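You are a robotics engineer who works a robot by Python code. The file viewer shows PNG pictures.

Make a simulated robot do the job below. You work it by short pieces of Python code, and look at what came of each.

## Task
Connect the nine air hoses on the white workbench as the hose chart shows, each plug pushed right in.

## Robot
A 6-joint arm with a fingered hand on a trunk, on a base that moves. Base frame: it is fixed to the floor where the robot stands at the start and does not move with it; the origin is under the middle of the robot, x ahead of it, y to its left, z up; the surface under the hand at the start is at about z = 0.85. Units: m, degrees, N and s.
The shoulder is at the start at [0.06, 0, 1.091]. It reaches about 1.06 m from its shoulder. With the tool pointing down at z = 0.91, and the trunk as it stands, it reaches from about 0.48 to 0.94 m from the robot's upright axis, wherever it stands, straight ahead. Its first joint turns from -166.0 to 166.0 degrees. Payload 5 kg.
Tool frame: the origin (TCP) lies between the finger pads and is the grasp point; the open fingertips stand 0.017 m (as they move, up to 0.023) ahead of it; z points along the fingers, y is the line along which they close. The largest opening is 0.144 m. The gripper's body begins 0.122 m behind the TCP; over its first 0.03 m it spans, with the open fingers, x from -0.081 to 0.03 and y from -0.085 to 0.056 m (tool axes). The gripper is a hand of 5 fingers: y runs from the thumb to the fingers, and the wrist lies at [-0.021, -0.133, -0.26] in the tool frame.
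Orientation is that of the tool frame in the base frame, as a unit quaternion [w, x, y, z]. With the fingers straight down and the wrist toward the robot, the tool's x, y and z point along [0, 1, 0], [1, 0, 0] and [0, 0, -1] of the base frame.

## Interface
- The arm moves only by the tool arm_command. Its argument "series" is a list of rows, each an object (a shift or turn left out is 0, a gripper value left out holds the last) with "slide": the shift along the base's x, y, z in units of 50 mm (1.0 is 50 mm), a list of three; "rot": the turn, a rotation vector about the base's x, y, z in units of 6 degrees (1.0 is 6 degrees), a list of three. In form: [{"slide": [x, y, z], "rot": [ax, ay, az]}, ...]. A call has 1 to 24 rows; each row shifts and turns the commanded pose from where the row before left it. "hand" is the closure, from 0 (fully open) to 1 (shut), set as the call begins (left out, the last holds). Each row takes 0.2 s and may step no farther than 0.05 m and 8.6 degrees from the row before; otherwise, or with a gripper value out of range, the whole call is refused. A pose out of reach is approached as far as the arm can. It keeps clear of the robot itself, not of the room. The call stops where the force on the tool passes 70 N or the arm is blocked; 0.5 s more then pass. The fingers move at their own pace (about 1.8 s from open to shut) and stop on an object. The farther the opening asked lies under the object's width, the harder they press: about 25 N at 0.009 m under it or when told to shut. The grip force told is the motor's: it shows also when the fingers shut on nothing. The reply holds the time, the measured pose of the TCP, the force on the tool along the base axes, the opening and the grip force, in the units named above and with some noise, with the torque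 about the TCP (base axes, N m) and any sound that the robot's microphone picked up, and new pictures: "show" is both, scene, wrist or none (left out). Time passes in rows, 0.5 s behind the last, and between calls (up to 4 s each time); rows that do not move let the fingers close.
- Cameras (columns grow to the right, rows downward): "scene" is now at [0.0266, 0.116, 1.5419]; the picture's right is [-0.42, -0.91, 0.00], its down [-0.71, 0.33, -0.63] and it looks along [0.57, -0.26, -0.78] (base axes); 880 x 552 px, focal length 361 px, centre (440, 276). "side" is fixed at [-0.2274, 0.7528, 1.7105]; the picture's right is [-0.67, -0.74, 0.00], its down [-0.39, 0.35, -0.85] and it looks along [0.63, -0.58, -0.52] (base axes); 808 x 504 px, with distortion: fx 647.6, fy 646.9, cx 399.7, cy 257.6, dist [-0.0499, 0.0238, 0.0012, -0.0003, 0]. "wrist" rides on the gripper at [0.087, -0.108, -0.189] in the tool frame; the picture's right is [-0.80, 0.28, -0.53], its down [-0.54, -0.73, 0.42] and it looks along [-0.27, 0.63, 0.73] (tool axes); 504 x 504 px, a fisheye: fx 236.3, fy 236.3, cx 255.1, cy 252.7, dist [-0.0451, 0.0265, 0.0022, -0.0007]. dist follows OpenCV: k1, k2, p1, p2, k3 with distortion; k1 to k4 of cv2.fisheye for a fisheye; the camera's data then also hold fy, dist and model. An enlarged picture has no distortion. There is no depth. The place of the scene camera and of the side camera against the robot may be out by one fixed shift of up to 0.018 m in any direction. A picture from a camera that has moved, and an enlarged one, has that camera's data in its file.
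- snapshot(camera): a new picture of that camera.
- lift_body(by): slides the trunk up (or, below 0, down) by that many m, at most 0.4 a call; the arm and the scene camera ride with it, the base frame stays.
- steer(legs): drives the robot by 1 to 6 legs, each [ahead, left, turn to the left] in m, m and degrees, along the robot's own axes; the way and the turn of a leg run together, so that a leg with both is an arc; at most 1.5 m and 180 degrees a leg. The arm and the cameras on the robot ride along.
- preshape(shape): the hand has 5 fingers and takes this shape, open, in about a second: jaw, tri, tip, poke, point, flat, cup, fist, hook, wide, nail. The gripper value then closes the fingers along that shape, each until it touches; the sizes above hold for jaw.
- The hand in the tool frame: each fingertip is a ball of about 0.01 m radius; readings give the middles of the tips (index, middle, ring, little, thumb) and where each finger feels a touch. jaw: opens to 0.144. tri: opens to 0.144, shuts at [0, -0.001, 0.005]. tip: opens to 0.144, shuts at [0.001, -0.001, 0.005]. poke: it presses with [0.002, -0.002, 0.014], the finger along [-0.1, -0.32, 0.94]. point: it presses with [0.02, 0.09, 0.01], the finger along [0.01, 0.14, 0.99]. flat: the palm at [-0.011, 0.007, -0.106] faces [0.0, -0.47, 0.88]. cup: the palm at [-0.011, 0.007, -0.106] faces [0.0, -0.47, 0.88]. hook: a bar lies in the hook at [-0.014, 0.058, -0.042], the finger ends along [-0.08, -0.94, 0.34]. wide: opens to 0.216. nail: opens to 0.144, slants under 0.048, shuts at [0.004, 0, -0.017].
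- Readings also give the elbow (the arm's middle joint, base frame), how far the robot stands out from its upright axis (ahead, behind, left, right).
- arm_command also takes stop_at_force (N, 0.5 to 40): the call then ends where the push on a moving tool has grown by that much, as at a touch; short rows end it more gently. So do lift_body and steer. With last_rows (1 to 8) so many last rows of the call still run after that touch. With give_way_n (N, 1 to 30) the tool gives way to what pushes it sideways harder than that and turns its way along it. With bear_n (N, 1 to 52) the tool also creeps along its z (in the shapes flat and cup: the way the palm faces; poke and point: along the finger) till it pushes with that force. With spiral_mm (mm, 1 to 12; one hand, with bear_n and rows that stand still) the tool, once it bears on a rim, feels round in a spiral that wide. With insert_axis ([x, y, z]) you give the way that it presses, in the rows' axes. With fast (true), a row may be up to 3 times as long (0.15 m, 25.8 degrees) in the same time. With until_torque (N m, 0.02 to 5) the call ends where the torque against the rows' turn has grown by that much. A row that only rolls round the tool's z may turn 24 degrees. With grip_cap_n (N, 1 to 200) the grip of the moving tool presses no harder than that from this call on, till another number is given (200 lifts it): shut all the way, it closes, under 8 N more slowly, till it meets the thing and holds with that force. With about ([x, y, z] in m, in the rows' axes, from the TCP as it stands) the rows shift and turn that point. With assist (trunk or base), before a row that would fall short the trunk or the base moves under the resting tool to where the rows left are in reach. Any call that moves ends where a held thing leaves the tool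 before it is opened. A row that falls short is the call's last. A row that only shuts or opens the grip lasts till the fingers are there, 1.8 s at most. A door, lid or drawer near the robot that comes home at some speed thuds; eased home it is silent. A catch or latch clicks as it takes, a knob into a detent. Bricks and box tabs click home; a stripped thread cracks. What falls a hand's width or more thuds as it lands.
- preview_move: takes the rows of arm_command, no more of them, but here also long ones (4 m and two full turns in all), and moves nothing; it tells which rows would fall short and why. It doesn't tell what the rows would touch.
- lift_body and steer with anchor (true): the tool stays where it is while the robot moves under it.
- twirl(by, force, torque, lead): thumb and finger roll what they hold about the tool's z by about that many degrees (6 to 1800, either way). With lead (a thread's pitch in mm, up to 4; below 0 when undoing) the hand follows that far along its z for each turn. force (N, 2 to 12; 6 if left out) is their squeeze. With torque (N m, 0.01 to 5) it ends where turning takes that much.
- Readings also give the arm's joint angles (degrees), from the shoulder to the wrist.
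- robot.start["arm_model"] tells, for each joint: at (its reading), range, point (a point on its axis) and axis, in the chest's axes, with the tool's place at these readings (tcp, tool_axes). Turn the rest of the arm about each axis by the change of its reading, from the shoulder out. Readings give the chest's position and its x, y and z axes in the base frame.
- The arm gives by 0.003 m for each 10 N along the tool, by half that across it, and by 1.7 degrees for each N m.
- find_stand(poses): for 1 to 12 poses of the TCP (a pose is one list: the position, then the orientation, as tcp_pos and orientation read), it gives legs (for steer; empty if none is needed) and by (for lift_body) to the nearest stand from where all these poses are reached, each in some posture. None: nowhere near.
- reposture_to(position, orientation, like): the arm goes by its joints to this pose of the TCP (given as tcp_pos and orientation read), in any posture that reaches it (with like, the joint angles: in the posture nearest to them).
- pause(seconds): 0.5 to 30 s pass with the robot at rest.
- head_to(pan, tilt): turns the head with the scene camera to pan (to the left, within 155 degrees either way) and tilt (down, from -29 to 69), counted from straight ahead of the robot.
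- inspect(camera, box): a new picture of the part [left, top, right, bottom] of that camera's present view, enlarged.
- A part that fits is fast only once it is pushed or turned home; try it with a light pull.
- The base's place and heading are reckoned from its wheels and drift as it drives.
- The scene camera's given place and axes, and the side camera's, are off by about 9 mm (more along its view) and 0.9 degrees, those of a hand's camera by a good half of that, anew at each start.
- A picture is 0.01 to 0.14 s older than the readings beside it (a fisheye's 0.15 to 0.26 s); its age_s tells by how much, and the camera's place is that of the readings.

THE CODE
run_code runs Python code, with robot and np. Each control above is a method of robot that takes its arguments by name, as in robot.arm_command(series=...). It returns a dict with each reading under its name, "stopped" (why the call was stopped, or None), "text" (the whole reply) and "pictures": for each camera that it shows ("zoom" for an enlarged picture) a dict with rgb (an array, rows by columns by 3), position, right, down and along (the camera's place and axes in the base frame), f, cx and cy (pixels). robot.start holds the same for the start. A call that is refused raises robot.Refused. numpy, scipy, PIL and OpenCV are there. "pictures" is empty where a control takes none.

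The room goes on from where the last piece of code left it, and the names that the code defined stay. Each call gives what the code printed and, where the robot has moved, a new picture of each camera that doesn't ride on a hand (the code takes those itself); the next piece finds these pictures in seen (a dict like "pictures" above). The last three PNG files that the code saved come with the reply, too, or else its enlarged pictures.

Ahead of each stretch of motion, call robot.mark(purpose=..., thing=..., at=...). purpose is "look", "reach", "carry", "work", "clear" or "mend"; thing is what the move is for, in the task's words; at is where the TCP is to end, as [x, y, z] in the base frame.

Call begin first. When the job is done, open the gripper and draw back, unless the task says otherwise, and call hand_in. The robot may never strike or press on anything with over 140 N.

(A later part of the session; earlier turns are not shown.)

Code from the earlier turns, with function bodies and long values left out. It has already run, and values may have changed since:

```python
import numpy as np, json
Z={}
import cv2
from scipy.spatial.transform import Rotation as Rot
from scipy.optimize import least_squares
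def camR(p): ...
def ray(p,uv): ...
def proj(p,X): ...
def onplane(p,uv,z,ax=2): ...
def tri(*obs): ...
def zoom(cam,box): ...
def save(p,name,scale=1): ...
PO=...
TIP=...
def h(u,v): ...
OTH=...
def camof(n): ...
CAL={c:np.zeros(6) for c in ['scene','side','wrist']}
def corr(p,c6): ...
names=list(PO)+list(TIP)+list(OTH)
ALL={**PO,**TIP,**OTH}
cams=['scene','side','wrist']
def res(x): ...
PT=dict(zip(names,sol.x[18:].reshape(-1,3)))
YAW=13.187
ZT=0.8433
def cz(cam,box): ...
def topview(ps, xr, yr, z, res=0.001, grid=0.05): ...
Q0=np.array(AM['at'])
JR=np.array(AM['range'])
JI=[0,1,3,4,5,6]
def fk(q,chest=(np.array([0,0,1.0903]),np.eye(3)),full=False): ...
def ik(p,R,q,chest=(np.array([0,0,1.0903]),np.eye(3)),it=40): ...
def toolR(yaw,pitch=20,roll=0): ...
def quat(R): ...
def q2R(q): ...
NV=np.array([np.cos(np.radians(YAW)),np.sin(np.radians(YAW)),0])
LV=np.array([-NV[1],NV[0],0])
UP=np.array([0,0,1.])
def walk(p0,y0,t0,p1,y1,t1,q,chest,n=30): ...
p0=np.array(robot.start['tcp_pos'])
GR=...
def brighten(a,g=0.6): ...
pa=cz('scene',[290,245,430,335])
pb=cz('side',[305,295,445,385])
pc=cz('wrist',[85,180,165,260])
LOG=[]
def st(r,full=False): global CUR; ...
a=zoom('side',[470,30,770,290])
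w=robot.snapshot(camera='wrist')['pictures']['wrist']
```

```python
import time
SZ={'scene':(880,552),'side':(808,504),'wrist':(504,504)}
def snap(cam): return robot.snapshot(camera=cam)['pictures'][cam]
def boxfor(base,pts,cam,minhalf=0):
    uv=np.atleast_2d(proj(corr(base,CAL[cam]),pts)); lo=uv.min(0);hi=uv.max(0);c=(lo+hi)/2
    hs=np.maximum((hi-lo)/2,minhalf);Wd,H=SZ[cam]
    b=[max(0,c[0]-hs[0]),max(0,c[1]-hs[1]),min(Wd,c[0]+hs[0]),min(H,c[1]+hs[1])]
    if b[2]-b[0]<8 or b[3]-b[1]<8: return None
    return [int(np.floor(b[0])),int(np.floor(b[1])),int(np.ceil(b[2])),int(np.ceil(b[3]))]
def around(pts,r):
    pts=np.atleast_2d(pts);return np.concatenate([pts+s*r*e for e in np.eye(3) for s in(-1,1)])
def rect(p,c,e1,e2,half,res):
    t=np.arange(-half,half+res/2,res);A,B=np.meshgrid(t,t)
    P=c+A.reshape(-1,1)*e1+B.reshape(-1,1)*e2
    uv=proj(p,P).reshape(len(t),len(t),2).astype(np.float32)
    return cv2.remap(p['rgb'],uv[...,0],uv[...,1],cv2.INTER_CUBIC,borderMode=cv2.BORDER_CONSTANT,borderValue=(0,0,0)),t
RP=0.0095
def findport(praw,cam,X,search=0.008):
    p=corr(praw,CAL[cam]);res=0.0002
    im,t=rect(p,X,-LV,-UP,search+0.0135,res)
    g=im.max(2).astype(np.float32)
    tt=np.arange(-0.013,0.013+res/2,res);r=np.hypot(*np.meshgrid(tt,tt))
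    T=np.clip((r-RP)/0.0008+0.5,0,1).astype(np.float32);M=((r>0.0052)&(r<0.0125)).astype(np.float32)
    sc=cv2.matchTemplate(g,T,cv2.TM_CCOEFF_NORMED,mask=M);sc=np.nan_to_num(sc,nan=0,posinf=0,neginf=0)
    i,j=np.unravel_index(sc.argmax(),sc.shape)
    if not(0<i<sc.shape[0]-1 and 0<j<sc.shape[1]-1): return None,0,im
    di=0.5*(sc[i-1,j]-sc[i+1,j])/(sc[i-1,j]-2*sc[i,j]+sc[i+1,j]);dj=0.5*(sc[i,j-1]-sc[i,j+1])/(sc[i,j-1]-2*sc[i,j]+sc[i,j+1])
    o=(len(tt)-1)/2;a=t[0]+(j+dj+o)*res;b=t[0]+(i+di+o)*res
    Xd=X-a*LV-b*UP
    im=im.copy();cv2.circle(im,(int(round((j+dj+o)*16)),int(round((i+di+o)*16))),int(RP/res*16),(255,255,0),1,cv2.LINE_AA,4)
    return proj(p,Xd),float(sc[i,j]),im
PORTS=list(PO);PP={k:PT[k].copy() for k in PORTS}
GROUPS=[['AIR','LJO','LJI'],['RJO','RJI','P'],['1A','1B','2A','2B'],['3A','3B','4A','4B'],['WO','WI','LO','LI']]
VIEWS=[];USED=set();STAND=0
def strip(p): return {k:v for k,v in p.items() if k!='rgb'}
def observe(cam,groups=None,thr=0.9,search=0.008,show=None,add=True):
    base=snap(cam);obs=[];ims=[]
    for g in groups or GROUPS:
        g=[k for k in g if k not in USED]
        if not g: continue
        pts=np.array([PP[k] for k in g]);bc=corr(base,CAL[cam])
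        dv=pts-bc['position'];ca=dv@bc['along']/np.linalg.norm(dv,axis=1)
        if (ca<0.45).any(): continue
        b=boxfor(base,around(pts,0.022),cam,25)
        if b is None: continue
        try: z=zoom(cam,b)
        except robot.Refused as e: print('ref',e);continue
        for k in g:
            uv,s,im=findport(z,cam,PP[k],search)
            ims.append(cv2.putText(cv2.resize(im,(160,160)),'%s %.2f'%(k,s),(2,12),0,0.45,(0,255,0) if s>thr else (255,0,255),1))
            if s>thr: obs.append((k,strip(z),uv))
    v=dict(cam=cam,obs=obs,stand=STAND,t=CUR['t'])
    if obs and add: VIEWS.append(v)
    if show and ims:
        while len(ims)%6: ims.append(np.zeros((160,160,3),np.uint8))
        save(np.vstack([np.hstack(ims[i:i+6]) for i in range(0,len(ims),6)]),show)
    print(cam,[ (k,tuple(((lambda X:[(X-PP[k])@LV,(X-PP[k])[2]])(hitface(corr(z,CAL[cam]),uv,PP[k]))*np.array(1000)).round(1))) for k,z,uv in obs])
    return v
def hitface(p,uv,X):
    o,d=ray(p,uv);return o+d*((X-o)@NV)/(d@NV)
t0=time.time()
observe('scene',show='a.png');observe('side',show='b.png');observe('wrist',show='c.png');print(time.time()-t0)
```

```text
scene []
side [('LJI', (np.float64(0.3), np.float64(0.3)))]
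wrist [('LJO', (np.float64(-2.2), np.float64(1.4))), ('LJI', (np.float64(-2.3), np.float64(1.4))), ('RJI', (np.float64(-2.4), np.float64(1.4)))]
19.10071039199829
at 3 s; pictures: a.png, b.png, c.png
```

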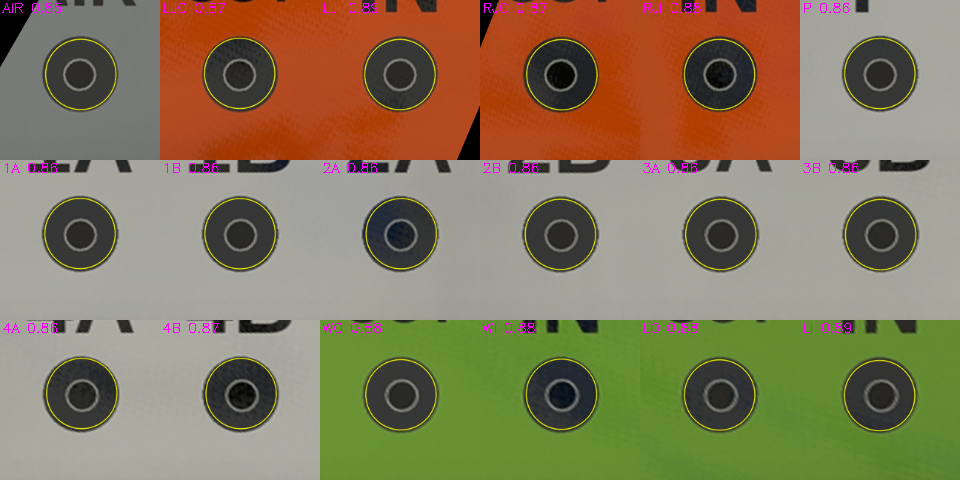

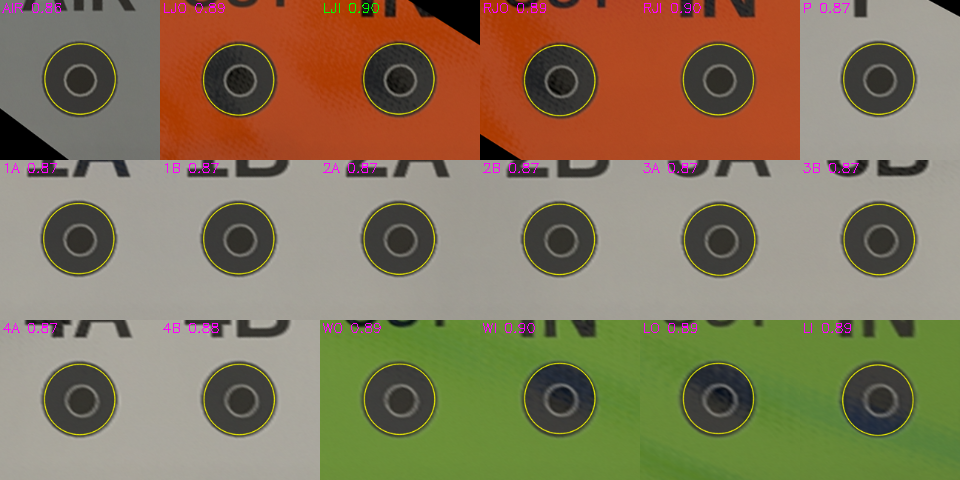

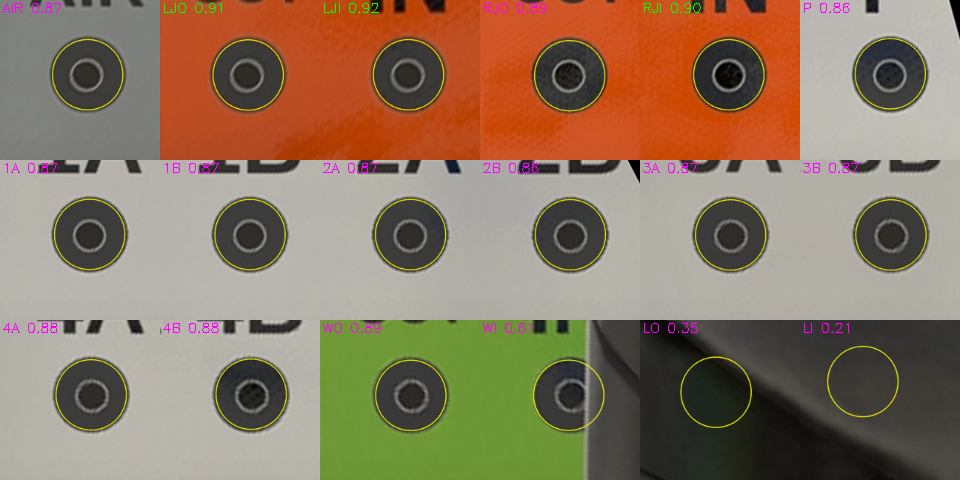

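```python
RP=0.0101
VIEWS=[]
# start views (stand 0), clicked points
for cam in cams:
    obs=[]
    for k in names:
        for a,b in ALL[k]:
            if camof(a)==cam:
                if k in PO:
                    uv,s,im=findport(Z[a],cam,PT[k],0.004)
                    if s>0.9: obs.append((k,strip(Z[a]),uv))
                else: obs.append((k,strip(Z[a]),np.array(b,float)))
    VIEWS.append(dict(cam=cam,obs=obs,stand=0,t=0));print(cam,len(obs))
STAND=1
def observe(cam,groups=None,thr=0.9,search=0.008,show=None,add=True):
    base=snap(cam);obs=[];ims=[]
    for g in groups or GROUPS:
        g=[k for k in g if k not in USED]
        if not g: continue
        pts=np.array([PP[k] for k in g]);bc=fix(base,cam)
        dv=pts-bc['position'];ca=dv@bc['along']/np.linalg.norm(dv,axis=1)
        if (ca<0.45).any(): continue
        b=boxfor(base,around(pts,0.022),cam,25)
        if b is None: continue
        try: z=zoom(cam,b)
        except robot.Refused as e: print('ref',e);continue
        for k in g:
            uv,s,im=findport(z,cam,PP[k],search)
            ims.append(cv2.putText(cv2.resize(im,(160,160)),'%s %.2f'%(k,s),(2,12),0,0.45,(0,255,0) if s>thr else (255,0,255),1))
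            if s>thr: obs.append((k,strip(z),uv))
    v=dict(cam=cam,obs=obs,stand=STAND,t=CUR['t'])
    if obs and add: VIEWS.append(v)
    if show and ims:
        while len(ims)%6: ims.append(np.zeros((160,160,3),np.uint8))
        save(np.vstack([np.hstack(ims[i:i+6]) for i in range(0,len(ims),6)]),show)
    out=[]
    for k,z,uv in obs:
        X=hitface(fix(z,cam),uv,PP[k])-PP[k];out.append('%s(%.1f,%.1f)'%(k,X@LV*1000,X[2]*1000))
    print(cam,' '.join(out))
    return v
# stand transforms: believed frame of a stand -> world (world = stand 1); [dx,dy,dz,dyaw]
STT={0:np.zeros(4),1:np.zeros(4)}
def Rz(a): return np.array([[np.cos(a),-np.sin(a),0],[np.sin(a),np.cos(a),0],[0,0,1]])
PIV=np.array([0.3,0,0])
def s2w(s4): R=Rz(s4[3]);return R,PIV+s4[:3]-R@PIV
def xcam(p,R,t):
    q=dict(p);q['position']=R@p['position']+t
    for k in('right','down','along'): q[k]=R@p[k]
    return q
def fix(p,cam):
    q=corr(p,CAL[cam])
    if cam=='side':
        R,t=s2w(STT[STAND]);q=xcam(q,R.T,-R.T@t)
    return q
def cz(cam,box): return fix(zoom(cam,box),cam)
def boxfor(base,pts,cam,minhalf=0):
    uv=np.atleast_2d(proj(fix(base,cam),pts)); lo=uv.min(0);hi=uv.max(0);c=(lo+hi)/2
    hs=np.maximum((hi-lo)/2,minhalf);Wd,H=SZ[cam]
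    b=[max(0,c[0]-hs[0]),max(0,c[1]-hs[1]),min(Wd,c[0]+hs[0]),min(H,c[1]+hs[1])]
    if b[2]-b[0]<8 or b[3]-b[1]<8: return None
    return [int(np.floor(b[0])),int(np.floor(b[1])),int(np.ceil(b[2])),int(np.ceil(b[3]))]
def findport(praw,cam,X,search=0.008):
    p=fix(praw,cam);res=0.0002
    im,t=rect(p,X,-LV,-UP,search+0.0135,res)
    g=im.max(2).astype(np.float32)
    tt=np.arange(-0.013,0.013+res/2,res);r=np.hypot(*np.meshgrid(tt,tt))
    T=np.clip((r-RP)/0.0008+0.5,0,1).astype(np.float32);M=((r>0.0058)&(r<0.0125)).astype(np.float32)
    sc=cv2.matchTemplate(g,T,cv2.TM_CCOEFF_NORMED,mask=M);sc=np.nan_to_num(sc,nan=0,posinf=0,neginf=0)
    i,j=np.unravel_index(sc.argmax(),sc.shape)
    if not(0<i<sc.shape[0]-1 and 0<j<sc.shape[1]-1): return None,0,im
    di=0.5*(sc[i-1,j]-sc[i+1,j])/(sc[i-1,j]-2*sc[i,j]+sc[i+1,j]);dj=0.5*(sc[i,j-1]-sc[i,j+1])/(sc[i,j-1]-2*sc[i,j]+sc[i,j+1])
    o=(len(tt)-1)/2;a=t[0]+(j+dj+o)*res;b=t[0]+(i+di+o)*res
    Xd=X-a*LV-b*UP
    im=im.copy();cv2.circle(im,(int(round((j+dj+o)*16)),int(round((i+di+o)*16))),int(RP/res*16),(255,255,0),1,cv2.LINE_AA,4)
    return proj(p,Xd),float(sc[i,j]),im
LC={k:float((PT[k]-PT['P'])@LV) for k in PORTS}
BENCH=np.r_[PT['P'],np.radians(YAW)]
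LM={k:PT[k].copy() for k in list(TIP)+list(OTH)}
def setframe():
    global NV,LV,YAW,PP,ZT
    R,t=s2w(STT[STAND]);a=BENCH[3]-STT[STAND][3];YAW=float(np.degrees(a))
    NV=np.array([np.cos(a),np.sin(a),0]);LV=np.array([-NV[1],NV[0],0]);o=R.T@(BENCH[:3]-t)
    PP={k:o+LC[k]*LV for k in PORTS};ZT=o[2]-0.060
def BA(verbose=True):
    global BENCH
    lk=[k for k in PORTS if k!='P'];mk=list(LM);sk=[s for s in STT if s!=1]
    pre=[]
    for v in VIEWS:
        if 'dirs' not in v:
            p0=v['obs'][0][1];R=camR(p0);U,_,Vt=np.linalg.svd(R);v['R']=U@Vt;v['pos']=np.array(p0['position'],float)
            v['dirs']=np.array([camR(z)@ray(z,uv)[1] for k,z,uv in v['obs']]);v['dirs']/=np.linalg.norm(v['dirs'],axis=1)[:,None]
            v['w']=np.array([1/(0.00015 if k in PORTS else (0.0008 if k in TIP else 0.0015)) for k,z,uv in v['obs']]);v.setdefault('e',np.zeros(6))
    x0=np.r_[np.concatenate([CAL[c] for c in cams]),BENCH,[LC[k] for k in lk],np.concatenate([LM[k] for k in mk]),np.concatenate([STT[s] for s in sk]),np.concatenate([v['e'] for v in VIEWS])]
    def unpack(x):
        C={c:x[6*i:6*i+6] for i,c in enumerate(cams)};B=x[18:22];L=dict(zip(lk,x[22:39]));L['P']=0.;n=39
        M=dict(zip(mk,x[n:n+3*len(mk)].reshape(-1,3)));n+=3*len(mk)
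        S=dict(zip(sk,x[n:n+4*len(sk)].reshape(-1,4)));S[1]=np.zeros(4);n+=4*len(sk)
        return C,B,L,M,S,x[n:].reshape(-1,6)
    def f(x):
        C,B,L,M,S,E=unpack(x);lv=np.array([-np.sin(B[3]),np.cos(B[3]),0]);X=dict(M);X.update({k:B[:3]+L[k]*lv for k in PORTS});r=[]
        for v,e in zip(VIEWS,E):
            c=C[v['cam']]+e;pos=v['pos']+v['R'].T@c[:3];R=cv2.Rodrigues(c[3:])[0].T@v['R']
            if v['cam']!='side': Rs,ts=s2w(S[v['stand']]);pos=Rs@pos+ts;R=R@Rs.T
            Xc=(np.array([X[o[0]] for o in v['obs']])-pos)@R.T
            r.append((np.cross(Xc,v['dirs'])*v['w'][:,None]).ravel())
            sp,sr={'wrist':(0.0005,0.0015),'scene':(0.0003,0.001),'side':(1e-5,1e-5)}[v['cam']]
            r.append(e/np.r_[[sp]*3,[sr]*3])
        for c,sp,sr in [('scene',.009,.009),('side',.009,.009),('wrist',.003,.005)]: r.append(C[c]/np.r_[[sp]*3,[sr]*3])
        for s in sk: r.append(S[s]/(np.array([.0005,.0005,.002,.0005]) if s==0 else np.array([.02,.02,.001,.03])))
        zt=np.array([M[k][2] for k in TIP]);r.append((zt-zt.mean())/0.001)
        return np.concatenate(r)
    sol=least_squares(f,x0,x_scale=0.01,loss='soft_l1',f_scale=2,max_nfev=25)
    C,B,L,M,S,E=unpack(sol.x)
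    for c in cams: CAL[c]=C[c].copy()
    BENCH=B.copy();LC.update(L);LM.update(M);STT.update(S)
    for v,e in zip(VIEWS,E): v['e']=e.copy()
    setframe()
    if verbose:
        cov=np.linalg.inv(sol.jac.T@sol.jac);sd=np.sqrt(np.diag(cov))
        print('cost %.1f n %d'%(sol.cost,len(sol.fun)),'P',PP['P'],'sd',sd[18:21],'yaw %.2f'%YAW)
        for i,c in enumerate(cams): print(' ',c,CAL[c][:3],np.degrees(CAL[c][3:]).round(2),'sd',sd[6*i:6*i+3])
        print('  stands',{s:STT[s].round(4).tolist() for s in STT},'tipz',np.mean([LM[k][2] for k in TIP]).round(4))
observe('scene');observe('side');observe('wrist')
t0=time.time();BA();print(time.time()-t0)
```

```text
scene 39
side 39
wrist 36
scene AIR(-0.1,1.6) LJO(0.0,1.5) LJI(-0.0,1.6) RJO(-0.3,1.4) RJI(0.1,1.6) P(-0.0,1.7) 1A(-0.0,1.7) 1B(-0.0,1.6) 2A(-0.1,1.6) 2B(-0.1,1.5) 3A(-0.2,1.5) 3B(-0.2,1.6) 4A(-0.3,1.5) 4B(-0.2,1.5) WO(-0.3,1.4) WI(-0.3,1.4) LO(0.1,1.4) LI(0.1,1.3)
side AIR(0.0,0.2) LJO(0.2,0.1) LJI(0.2,0.2) RJO(-0.1,-0.2) RJI(0.4,0.1) P(0.3,0.3) 1A(0.3,0.4) 1B(0.4,0.3) 2A(0.3,0.3) 2B(0.2,0.2) 3A(0.1,0.1) 3B(0.2,0.2) 4A(0.1,0.2) 4B(0.3,0.2) WO(0.2,0.1) WI(0.2,0.2) LO(0.6,0.3) LI(0.6,0.1)
wrist AIR(-2.1,1.5) LJO(-2.2,1.4) LJI(-2.3,1.4) RJO(-2.6,1.2) RJI(-2.5,1.4) P(-2.8,1.5) 1A(-2.6,1.5) 1B(-2.7,1.4) 2A(-2.8,1.4) 2B(-2.8,1.3) 3A(-2.9,1.4) 3B(-3.0,1.4) 4A(-3.0,1.4) 4B(-3.0,1.4) WO(-3.0,1.3)
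cost 42.2 n 565 P [0.7366 0.0562 0.9058] sd [0.0055 0.0037 0.0051] yaw 13.33
  scene [0.0092 0.0026 0.0079] [-0.16 -0.04 -0.61] sd [0.0032 0.0037 0.0035]
  side [-0.0059  0.0066  0.0104] [-0.44  0.8  -0.44] sd [0.0053 0.0043 0.0084]
  wrist [ 0.0002 -0.0008 -0.0022] [ 0.06  0.36 -0.21] sd [0.0028 0.0028 0.0031]
  stands {0: [-0.0001, -0.0003, 0.0012, -0.0], 1: [0.0, 0.0, 0.0, 0.0]} tipz 0.8509
3.7243294715881348
at 3 s; pictures: 070_zoom.png, 071_zoom.png, 072_zoom.png
```

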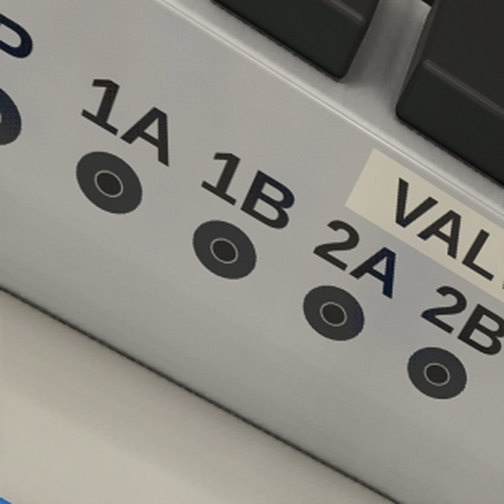

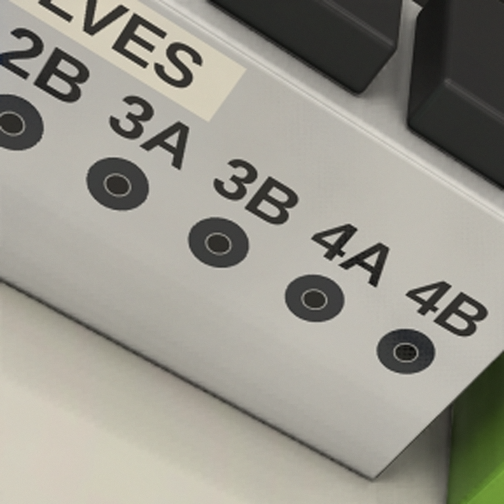

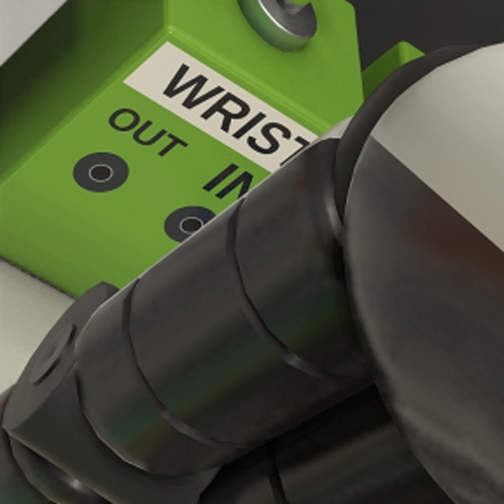

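```python
from scipy.optimize import minimize
from scipy.ndimage import map_coordinates,gaussian_filter
DIM=dict(rb=0.0074,lb=0.026,rp=0.0032,lp=0.030)
def dirv(yaw,tilt): y,t=np.radians([yaw,tilt]);return np.array([np.cos(y)*np.cos(t),np.sin(y)*np.cos(t),np.sin(t)])
def outline(C,d,O,D=None,part='all'):
    D=D or DIM;rb,lb,rp,lp=D['rb'],D['lb'],D['rp'],D['lp']
    v=C-O;v/=np.linalg.norm(v);s=np.cross(d,v);s/=np.linalg.norm(s);m=np.cross(s,d)  # m: away from camera
    if m@v<0:m=-m
    P=[];N=[];Wt=[]
    def add(p,n,w):P.append(p);N.append(n);Wt.append(w)
    for sg in(-1,1):
        for a in (np.linspace(-0.42,0.42,9) if part=='all' else np.linspace(0.3,0.45,2)): add(C+a*lb*d+sg*rb*s,sg*s,1)
        hid=rb*abs(d@v)/max(0.2,abs(m@v)) if d@v>0 else 0
        for a in np.linspace(lb/2+hid+0.002,lb/2+lp-rp,12): add(C+a*d+sg*rp*s,sg*s,1)
    dp=d-v*(d@v);dp/=np.linalg.norm(dp)
    for end in((1,-1) if part=='all' else (1,)):
        facing=(end*d)@v<0
        for ph in np.radians([-70,-55,-40,40,55,70] if facing else [-70,-55,-40,-20,0,20,40,55,70]):
            rad=np.sin(ph)*s+np.cos(ph)*m*(1 if facing else -1);tan=np.cross(d,rad);n=np.cross(tan,v);n/=np.linalg.norm(n)
            add(C+end*lb/2*d+rb*rad,n,1.5)
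    for ph in np.radians([-60,-30,0,30,60]):
        n=np.cos(ph)*dp+np.sin(ph)*s;add(C+(lb/2+lp-rp)*d+rp*n,n,1.5)
    return np.array(P),np.array(N),np.array(Wt)
def pin(p,X):
    Xc=(X-p['position'])@camR(p).T;return np.c_[Xc[:,0]/Xc[:,2]*p['f']+p['cx'],Xc[:,1]/Xc[:,2]*p['f']+p['cy']]
def prep(p,C,sig_m):
    mpp=((C-p['position'])@p['along'])/p['f']
    a=np.sqrt(p['rgb'].astype(np.float32)/255)*255
    return cv2.GaussianBlur(a,(0,0),max(0.6,sig_m/mpp))
def samp(im,uv): return cv2.remap(im,uv[None,:,0].astype(np.float32),uv[None,:,1].astype(np.float32),cv2.INTER_LINEAR,borderMode=cv2.BORDER_REPLICATE)[0]
def escore(ps,ims,C,d,sig,D=None,part='all'):
    S=0
    for p,im in zip(ps,ims):
        P,N,Wt=outline(C,d,p['position'],D,part)
        g=np.linalg.norm(samp(im,pin(p,P+N*sig))-samp(im,pin(p,P-N*sig)),axis=1)
        S+=(Wt*np.tanh(g/70)).sum()/Wt.sum()
    return S/len(ps)
def drawplug(p,C,d,half=0.05,size=440,D=None,extra=None):
    P,N,Wt=outline(C,d,p['position'],D);uv=pin(p,P);c=pin(p,(C+0.012*d)[None])[0]
    r=np.abs(pin(p,around(C+0.012*d,half))-c).max();k=size/(2*r)
    M=np.array([[k,0,size/2-k*c[0]],[0,k,size/2-k*c[1]]]);im=cv2.warpAffine(brighten(p['rgb'],0.75),M,(size,size),flags=cv2.INTER_CUBIC)
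    for q in uv: cv2.circle(im,tuple(int(v) for v in np.round((M@np.r_[q,1])*16)),20,(255,255,0),-1,cv2.LINE_AA,4)
    if extra is not None:
        for q in pin(p,np.atleast_2d(extra)): cv2.circle(im,tuple(int(v) for v in np.round((M@np.r_[q,1])*16)),40,(0,255,0),-1,cv2.LINE_AA,4)
    return im
def fitplug(ps,C0,yaw0,tilt0=0,freez=True,span=0.006,yspan=12,zsd=0.002,seed=0):
    rng=np.random.default_rng(seed);C0=np.array(C0,float);x=np.zeros(5)
    def pose(x): return C0+np.array([x[0],x[1],x[2] if freez else 0])*0.001,dirv(yaw0+x[3]*2,tilt0+x[4]*2)
    first=True
    for sig in(0.0012,0.0006,0.0003):
        ims=[prep(p,C0,sig*0.8) for p in ps]
        f=lambda x:-escore(ps,ims,*pose(x),sig)+0.002*(x[2]*0.001/zsd)**2+0.0005*(x[4]/2)**2
        if first:
            c=rng.uniform(-1,1,(500,5))*[span*1000,span*1000,0,yspan/2,0];c[0]=0;v=np.array([f(k) for k in c]);st_=c[np.argsort(v)[:3]];first=False
        else: st_=[x]
        rs=[minimize(f,k,method='Nelder-Mead',options=dict(initial_simplex=np.vstack([k,k+np.eye(5)*sig*1000]),xatol=0.03,fatol=1e-4,maxfev=400)) for k in st_]
        r=min(rs,key=lambda r:r.fun);x=r.x
    C,d=pose(x);return C,yaw0+x[3]*2,tilt0+x[4]*2,-r.fun
def plugpics(C,camsl,r=0.06):
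    out=[]
    for cam in camsl:
        base=snap(cam);b=boxfor(base,around(C,r),cam,30)
        if b is not None: out.append(cz(cam,b))
    return out
t0=time.time()
rows=[]
for k in['k3a','b1a']:
    x,y,a=GR[k];C0=np.array([x-0.002,y-0.003,ZT+0.0074]);ps=plugpics(C0,['scene','side','wrist'])
    C,yw,tl,s=fitplug(ps,C0,a);print(k,C,yw,tl,s,time.time()-t0)
    rows.append(np.hstack([drawplug(p,C,dirv(yw,tl)) for p in ps]))
save(np.vstack(rows),'a.png')
```

```text
k3a [ 0.5218 -0.105   0.8542] 258.4742239159516 -6.356808798915111 0.4368232171591318 17.965486764907837
b1a [0.4047 0.1555 0.8527] 149.30510400418564 -2.130882223335488 0.4177088214968695 36.39787006378174
at 3 s; pictures: a.png
```

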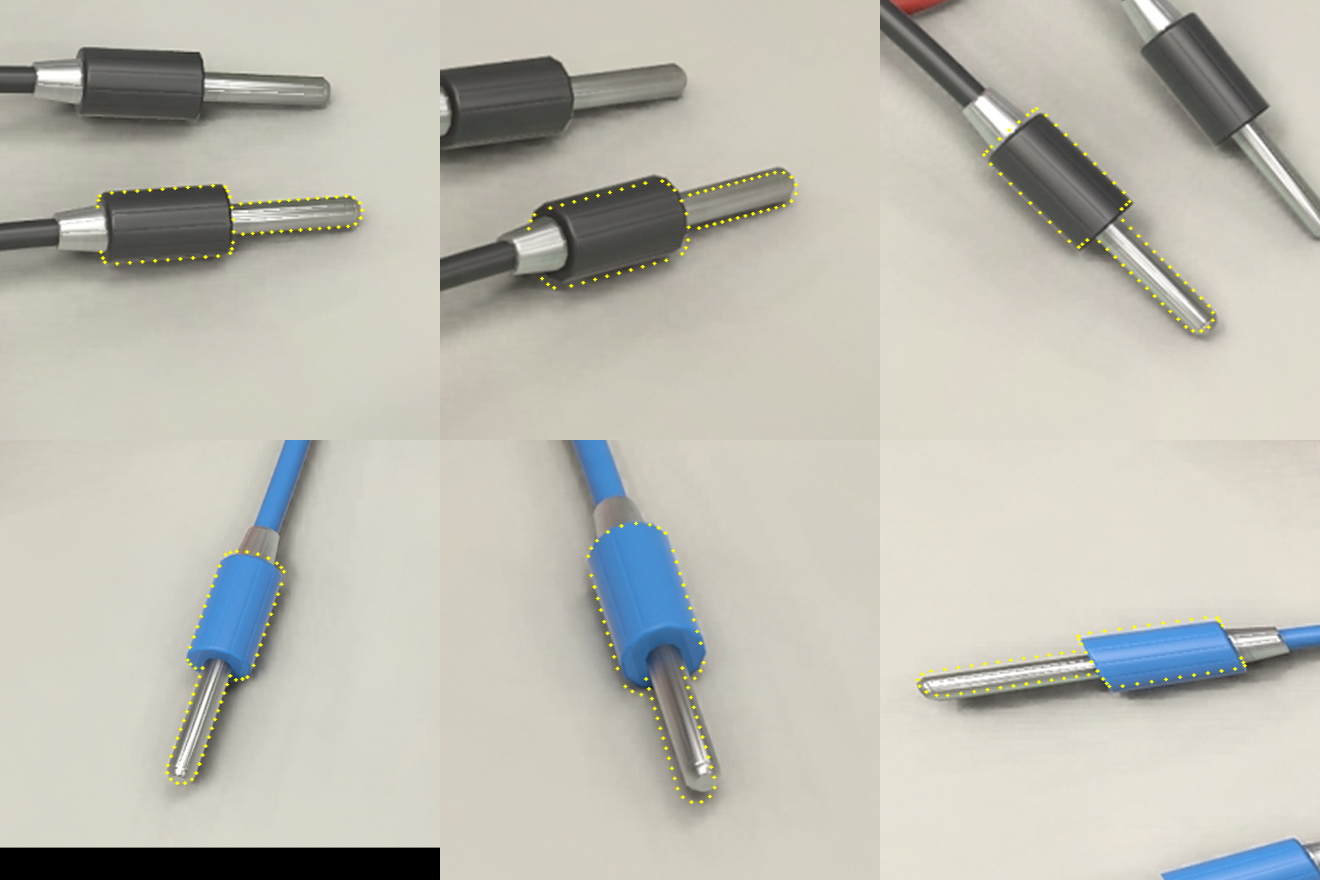

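```python
from scipy.interpolate import PchipInterpolator
def tcp(r=None): r=r or CUR;return np.array(r['tcp_pos']),q2R(r['orientation'])
def ypr(R,near=None):
    # inverse of toolR: R = Rz(yaw) Rx(roll) R0(pitch)
    y=R[:,1];roll=-np.degrees(np.arcsin(np.clip(y[2],-1,1)));yaw=np.degrees(np.arctan2(y[0],-y[1]))
    R0=toolR(yaw,0,roll);x=R0.T@R[:,0];pitch=np.degrees(np.arctan2(-x[2],x[0]))
    if near is not None: yaw=near+(yaw-near+180)%360-180
    return yaw,pitch,roll
CYAW=90.
def here():
    global CYAW
    p,R=tcp();y,t,r=ypr(R,CYAW);CYAW=y;return np.r_[p,y,t,r]
def W6(p,yaw,pitch,roll=0): return np.r_[np.array(p,float),yaw,pitch,roll]
def plan(wps,v=0.04,w=8.0,start=None,ease=True,nmin=1):
    A=np.vstack([here() if start is None else start]+list(wps))
    seg=np.maximum(np.linalg.norm(np.diff(A[:,:3],axis=0),axis=1)/v,np.linalg.norm(np.diff(A[:,3:],axis=0),axis=1)/w)+1e-3
    s=np.r_[0,np.cumsum(seg)];F=PchipInterpolator(s,A) if len(A)>2 else (lambda u:A[0]+np.outer(u/s[-1],A[1]-A[0]))
    u=np.linspace(0,s[-1],400);B=F(u)
    c=np.r_[0,np.cumsum(np.maximum(np.linalg.norm(np.diff(B[:,:3],axis=0),axis=1)/v,np.linalg.norm(np.diff(B[:,3:],axis=0),axis=1)/w)+1e-9)]
    n=max(nmin,int(np.ceil(c[-1]-1e-3)));wt=np.ones(n)
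    if ease and n>=3: wt=np.r_[0.5,np.ones(n-1),0.5]
    return np.vstack([A[0],F(np.interp(np.cumsum(wt)/wt.sum()*c[-1],c,u))])
def torows(B):
    Rs=[toolR(*b[3:]) for b in B]
    return [{'slide':((B[i+1,:3]-B[i,:3])/0.05).round(5).tolist(),'rot':(np.degrees(Rot.from_matrix(Rs[i+1]@Rs[i].T).as_rotvec())/6).round(5).tolist()} for i in range(len(B)-1)]
def chest(): return np.array(CUR['chest position']),np.array(CUR['chest axes']).T
def check(B,q=None,ch=None,pr=True):
    q=np.array(CUR['joint angles'] if q is None else q,float);ch=ch or chest();Q=[];em=0;wr=[]
    for b in B:
        q,e=ik(b[:3],toolR(*b[3:]),q,ch);Q.append(q);em=max(em,e);wr.append(b[:3]+toolR(*b[3:])@[-0.021,-0.133,-0.26])
    Q=np.array(Q);mar=np.minimum(Q-JR[:,0],JR[:,1]-Q)[:,JI].min(0);wn=((np.array(wr)-PP['P'])@NV).max()
    if pr: print('rows',len(B)-1,'end q',Q[-1].round(0),'err %.4f'%em,'margins',mar.round(0),'j6min %.0f'%np.abs(Q[:,5]).min(),'maxstep',np.abs(np.diff(Q,axis=0)).max().round(0),'wrist n max %.3f'%wn)
    return em<1e-3 and mar.min()>1,Q
def run(B,hand=None,between=None,**kw):
    global CYAW
    rows=torows(B);k=int(np.ceil(len(rows)/24));cuts=np.linspace(0,len(rows),k+1).round().astype(int)
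    for i in range(k):
        a=dict(series=rows[cuts[i]:cuts[i+1]],**kw)
        if hand is not None: a['hand']=float(hand)
        r=st(robot.arm_command(**a));CYAW=B[cuts[i+1],3]
        if r['stopped']: print(r['text']);here();return r
        if between and i<k-1: between()
    e=here()-B[-1];print('  err mm',(e[:3]*1000).round(1),'deg',e[3:].round(2))
    return r
def H(wd): return float(np.clip(1-wd/0.144,0,1))
print(here())
Ck=np.array([0.5218,-0.105,0.8542])
B=plan([W6([0.45,-0.16,1.02],-5,10),W6(Ck+[0,0,0.065],258-360,14)],w=8.3)
print(B.round(3));check(B)
rows=torows(B);print(robot.preview_move(series=rows[:24])['text'])
```

```text
[ 0.3654 -0.2143  1.0999 89.838  -0.0809 -0.0812]
[[   0.365   -0.214    1.1     89.838   -0.081   -0.081]
 [   0.369   -0.212    1.097   85.865    0.467   -0.076]
 [   0.377   -0.207    1.091   77.917    1.543   -0.066]
 [   0.384   -0.203    1.085   69.965    2.589   -0.056]
 [   0.392   -0.198    1.078   62.009    3.598   -0.046]
 [   0.399   -0.194    1.072   54.047    4.568   -0.037]
 [   0.406   -0.189    1.065   46.08     5.491   -0.029]
 [   0.413   -0.185    1.058   38.107    6.365   -0.021]
 [   0.42    -0.18     1.052   30.129    7.183   -0.015]
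 [   0.427   -0.175    1.045   22.144    7.941   -0.009]
 [   0.434   -0.171    1.038   14.154    8.635   -0.005]
 [   0.441   -0.166    1.03     6.158    9.258   -0.002]
 [   0.447   -0.162    1.023   -1.844    9.806   -0.   ]
 [   0.454   -0.157    1.015   -9.85    10.288    0.   ]
 [   0.46    -0.153    1.008  -17.857   10.756    0.   ]
 [   0.467   -0.148    1.     -25.864   11.211    0.   ]
 [   0.473   -0.144    0.992  -33.873   11.649    0.   ]
 [   0.479   -0.139    0.984  -41.882   12.064    0.   ]
 [   0.485   -0.134    0.976  -49.893   12.453    0.   ]
 [   0.491   -0.13     0.968  -57.906   12.81     0.   ]
 [   0.497   -0.125    0.959  -65.92    13.131    0.   ]
 [   0.503   -0.121    0.95   -73.935   13.411    0.   ]
 [   0.508   -0.116    0.942  -81.952   13.645    0.   ]
 [   0.514   -0.112    0.933  -89.971   13.829    0.   ]
 [   0.519   -0.107    0.924  -97.99    13.958    0.   ]
 [   0.522   -0.105    0.919 -102.      14.       0.   ]]
rows 25 end q [  5.  29.   0.  76. -69. 150. 129.] err 0.0000 margins [110.  52.  26.  90.  14.  43.] j6min 65 maxstep 16.0 wrist n max -0.090
would fall short: row 1, 2, 3, 4, 5, 6, 7, 8, 9, 10, 11, 12, 13, 14, 15, 16, 17, 18, 19, 20, 21, 22, 23, 24 (row 1: the arm would meet the robot's body; short by 0.003 m and 3.0 degrees; another posture of the arm reaches the last pose; with assist the robot looks for a place from which the rows are in reach)
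fingertips at the last pose, as now bent (base frame): [[0.443, -0.099, 0.918], [0.527, -0.081, 0.978], [0.536, -0.056, 0.988], [0.541, -0.04, 0.988], [0.601, -0.12, 0.921]]
at 3 s; pictures: scene, side
```

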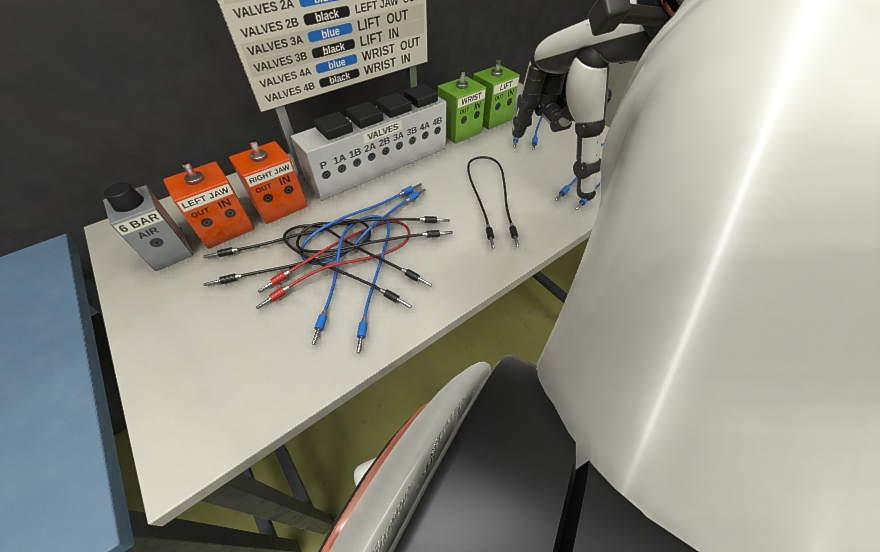

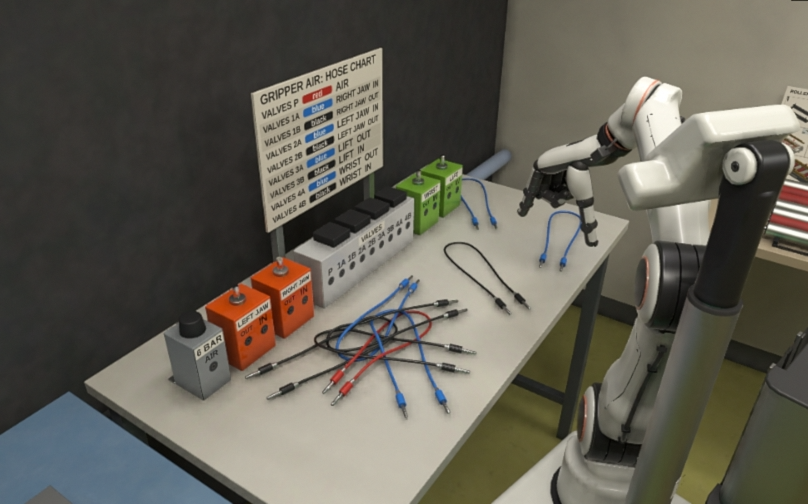

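```python
def prev(B,step=2,pr=True):
    n=len(B)-1;step=max(1,int(np.ceil(n/24)));idx=list(range(0,n,step))+[n]
    t=robot.preview_move(series=torows(B[idx]))['text'].split('\nfingertips')[0]
    if pr: print('PREVIEW:',t[:400])
    return t
B=plan([W6([0.52,-0.2,1.04],55,5),W6([0.56,-0.15,0.98],-25,11),W6(Ck+[0,0,0.065],258-360,14)],w=8.3)
ok,Q=check(B);print(Q[:,[0,1,3]].round(0).T);prev(B)
for k in ['ra','rb','b1a','b1b','k2a','k1b']:
    x,y,a=GR[k]
    B2=plan([W6([0.55,-0.15,1.03],85,5),W6([0.6,0.05,0.97],90,14),W6([x,y,0.93],a,14),W6([x,y,0.857],a,14)],w=15,v=0.08);print(k);check(B2);prev(B2)
```

```text
rows 25 end q [  5.  29.   0.  76. -69. 150. 129.] err 0.0000 margins [110.  59.  36.  88.  14.  43.] j6min 55 maxstep 18.0 wrist n max -0.089
[[ 54.  50.  44.  38.  32.  27.  23.  20.  16.  13.  10.   7.   4.   3.   1.   0.  -1.  -1.  -1.  -1.  -0.   1.   2.   3.   4.   5.]
 [-25. -24. -22. -19. -16. -14. -14. -13. -12. -10.  -8.  -5.  -2.   1.   4.   7.  11.  14.  17.  20.  22.  25.  26.  28.  29.  29.]
 [109. 110. 110. 110. 109. 109. 110. 111. 110. 110. 109. 107. 105. 102.  99.  96.  93.  90.  87.  84.  81.  79.  77.  76.  76.  76.]]
PREVIEW: every row is in reach
ra
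rows 10 end q [-13.  -2.   0. 126.  32.  29. -42.] err 0.0000 margins [110.  59.  21. 132.  76.  90.] j6min 29 maxstep 14.0 wrist n max -0.278
PREVIEW: every row is in reach
rb
rows 10 end q [-15.  -8.   0. 131.  30.  27. -37.] err 0.0000 margins [110.  59.  16. 134.  76.  90.] j6min 27 maxstep 14.0 wrist n max -0.282
PREVIEW: every row is in reach
b1a
rows 12 end q [  -0.   -7.    0.  131.   29.   68. -101.] err 0.0000 margins [110.  59.  16. 135.  76.  71.] j6min 45 maxstep 19.0 wrist n max -0.287
PREVIEW: every row is in reach
b1b
rows 12 end q [  10.  -12.    0.  135.   21.   78. -114.] err 0.0000 margins [110.  59.  12. 141.  76.  58.] j6min 45 maxstep 23.0 wrist n max -0.284
PREVIEW: every row is in reach
k2a
rows 16 end q [   4.   14.    0.  106.  -18.  115. -167.] err 0.0000 margins [110.  59.  35. 141.  36.   3.] j6min 45 maxstep 27.0 wrist n max -0.198
PREVIEW: every row is in reach
k1b
rows 11 end q [-31.   5.   0. 118. -38.  26.  59.] err 0.0000 margins [110.  59.  29. 126.  76.  90.] j6min 26 maxstep 23.0 wrist n max -0.256
PREVIEW: every row is in reach
at 3 s; pictures: scene, side
```

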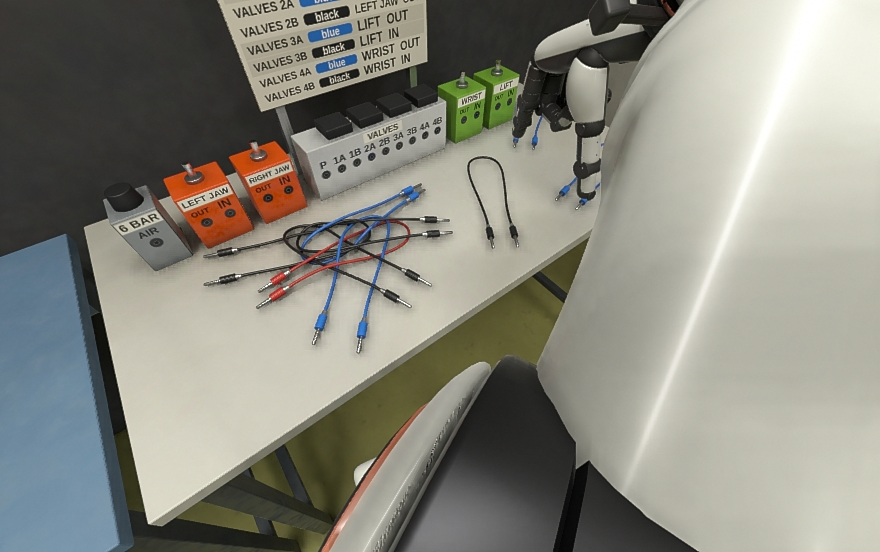

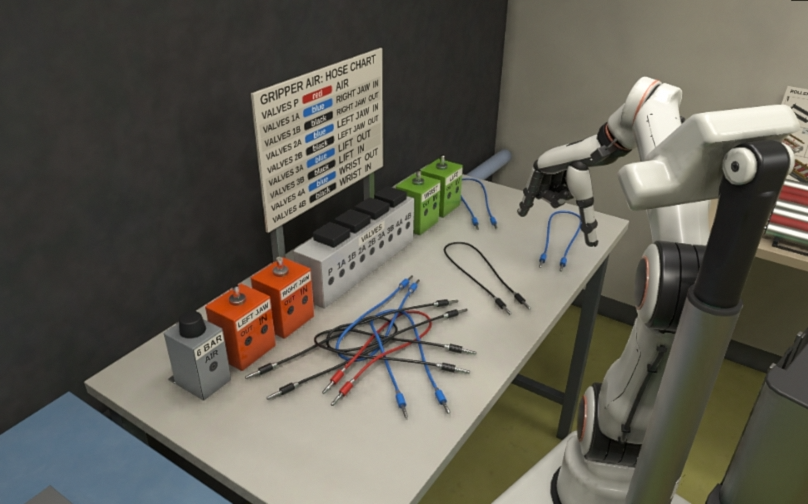

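```python
robot.mark(purpose='reach',thing='black hose plug',at=Ck.tolist())
r=run(B,hand=H(0.028),between=lambda:observe('wrist',search=0.012))
print(r['text'])
observe('wrist',search=0.012);BA()
save(snap('wrist'),'c.png',2)
p,R=tcp()
ps=plugpics(p+[0,0,-0.02],['side','scene'],0.09);save(ps[0],'a.png');save(ps[1],'b.png')
```

```text
t 6.7 p [0.5557, -0.1666, 0.9968] F [0.2, 0.2, -0.6] T [0.01, -0.03, -0.02] w 0.0287 g 0.0 q [4.4, -2.9, 0.0, 105.2, -62.8, 82.5, 76.0] stop None {}
wrist 
t 9.8 p [0.5215, -0.1058, 0.9181] F [0.2, -0.3, 0.4] T [0.0, 0.0, 0.01] w 0.0287 g 0.1 q [4.9, 28.6, 0.0, 76.4, -69.1, 150.0, 129.6] stop None {}
  err mm [-0.3 -0.8 -1.1] deg [-0.03  0.06  0.01]
t: 9.8
tcp_pos: [0.5215, -0.1058, 0.9181]
orientation: [-0.095, -0.624, 0.771, -0.077]
wrist_force: [0.2, -0.3, 0.4]
torque: [0.0, 0.0, 0.01]
gripper_width: 0.0287
finger_force: 0.1
shape: tip
fingertips: [[0.0005, 0.0227, 0.0055], [-0.0124, -0.0053, -0.0668], [-0.0347, -0.0098, -0.0791], [-0.0516, -0.0117, -0.0887], [0.0001, -0.0242, 0.0028]]
joint angles: [4.9, 28.6, 0.0, 76.4, -69.1, 150.0, 129.6]
elbow: [0.2635, -0.0147, 1.234]
joints allow a turn about the tool's z of: [30.0, -180.0]
trunk travel left (down, up): [-0.35, 0.24]
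robot x, y, heading: [0.0009, 0.0022, -0.2]
stands out: [0.732, 0.319, 0.319, 0.319]
chest position: [0.0008, 0.0001, 0.9423]
chest axes: [[1.0, 0.0, -0.0012], [0.0, 1.0, -0.0002], [0.0012, 0.0002, 1.0]]
head pan, tilt: [-24.7, 51.1]
wrist 
cost 42.2 n 565 P [0.7366 0.0562 0.9058] sd [0.0055 0.0037 0.0051] yaw 13.33
  scene [0.0092 0.0026 0.0079] [-0.16 -0.04 -0.61] sd [0.0032 0.0037 0.0035]
  side [-0.0059  0.0066  0.0104] [-0.44  0.8  -0.44] sd [0.0053 0.0043 0.0084]
  wrist [ 0.0002 -0.0008 -0.0022] [ 0.06  0.36 -0.21] sd [0.0028 0.0028 0.0031]
  stands {0: [-0.0001, -0.0003, 0.0012, -0.0], 1: [0.0, 0.0, 0.0, 0.0]} tipz 0.8509
at 10 s; pictures: scene, side, c.png, a.png, b.png
```

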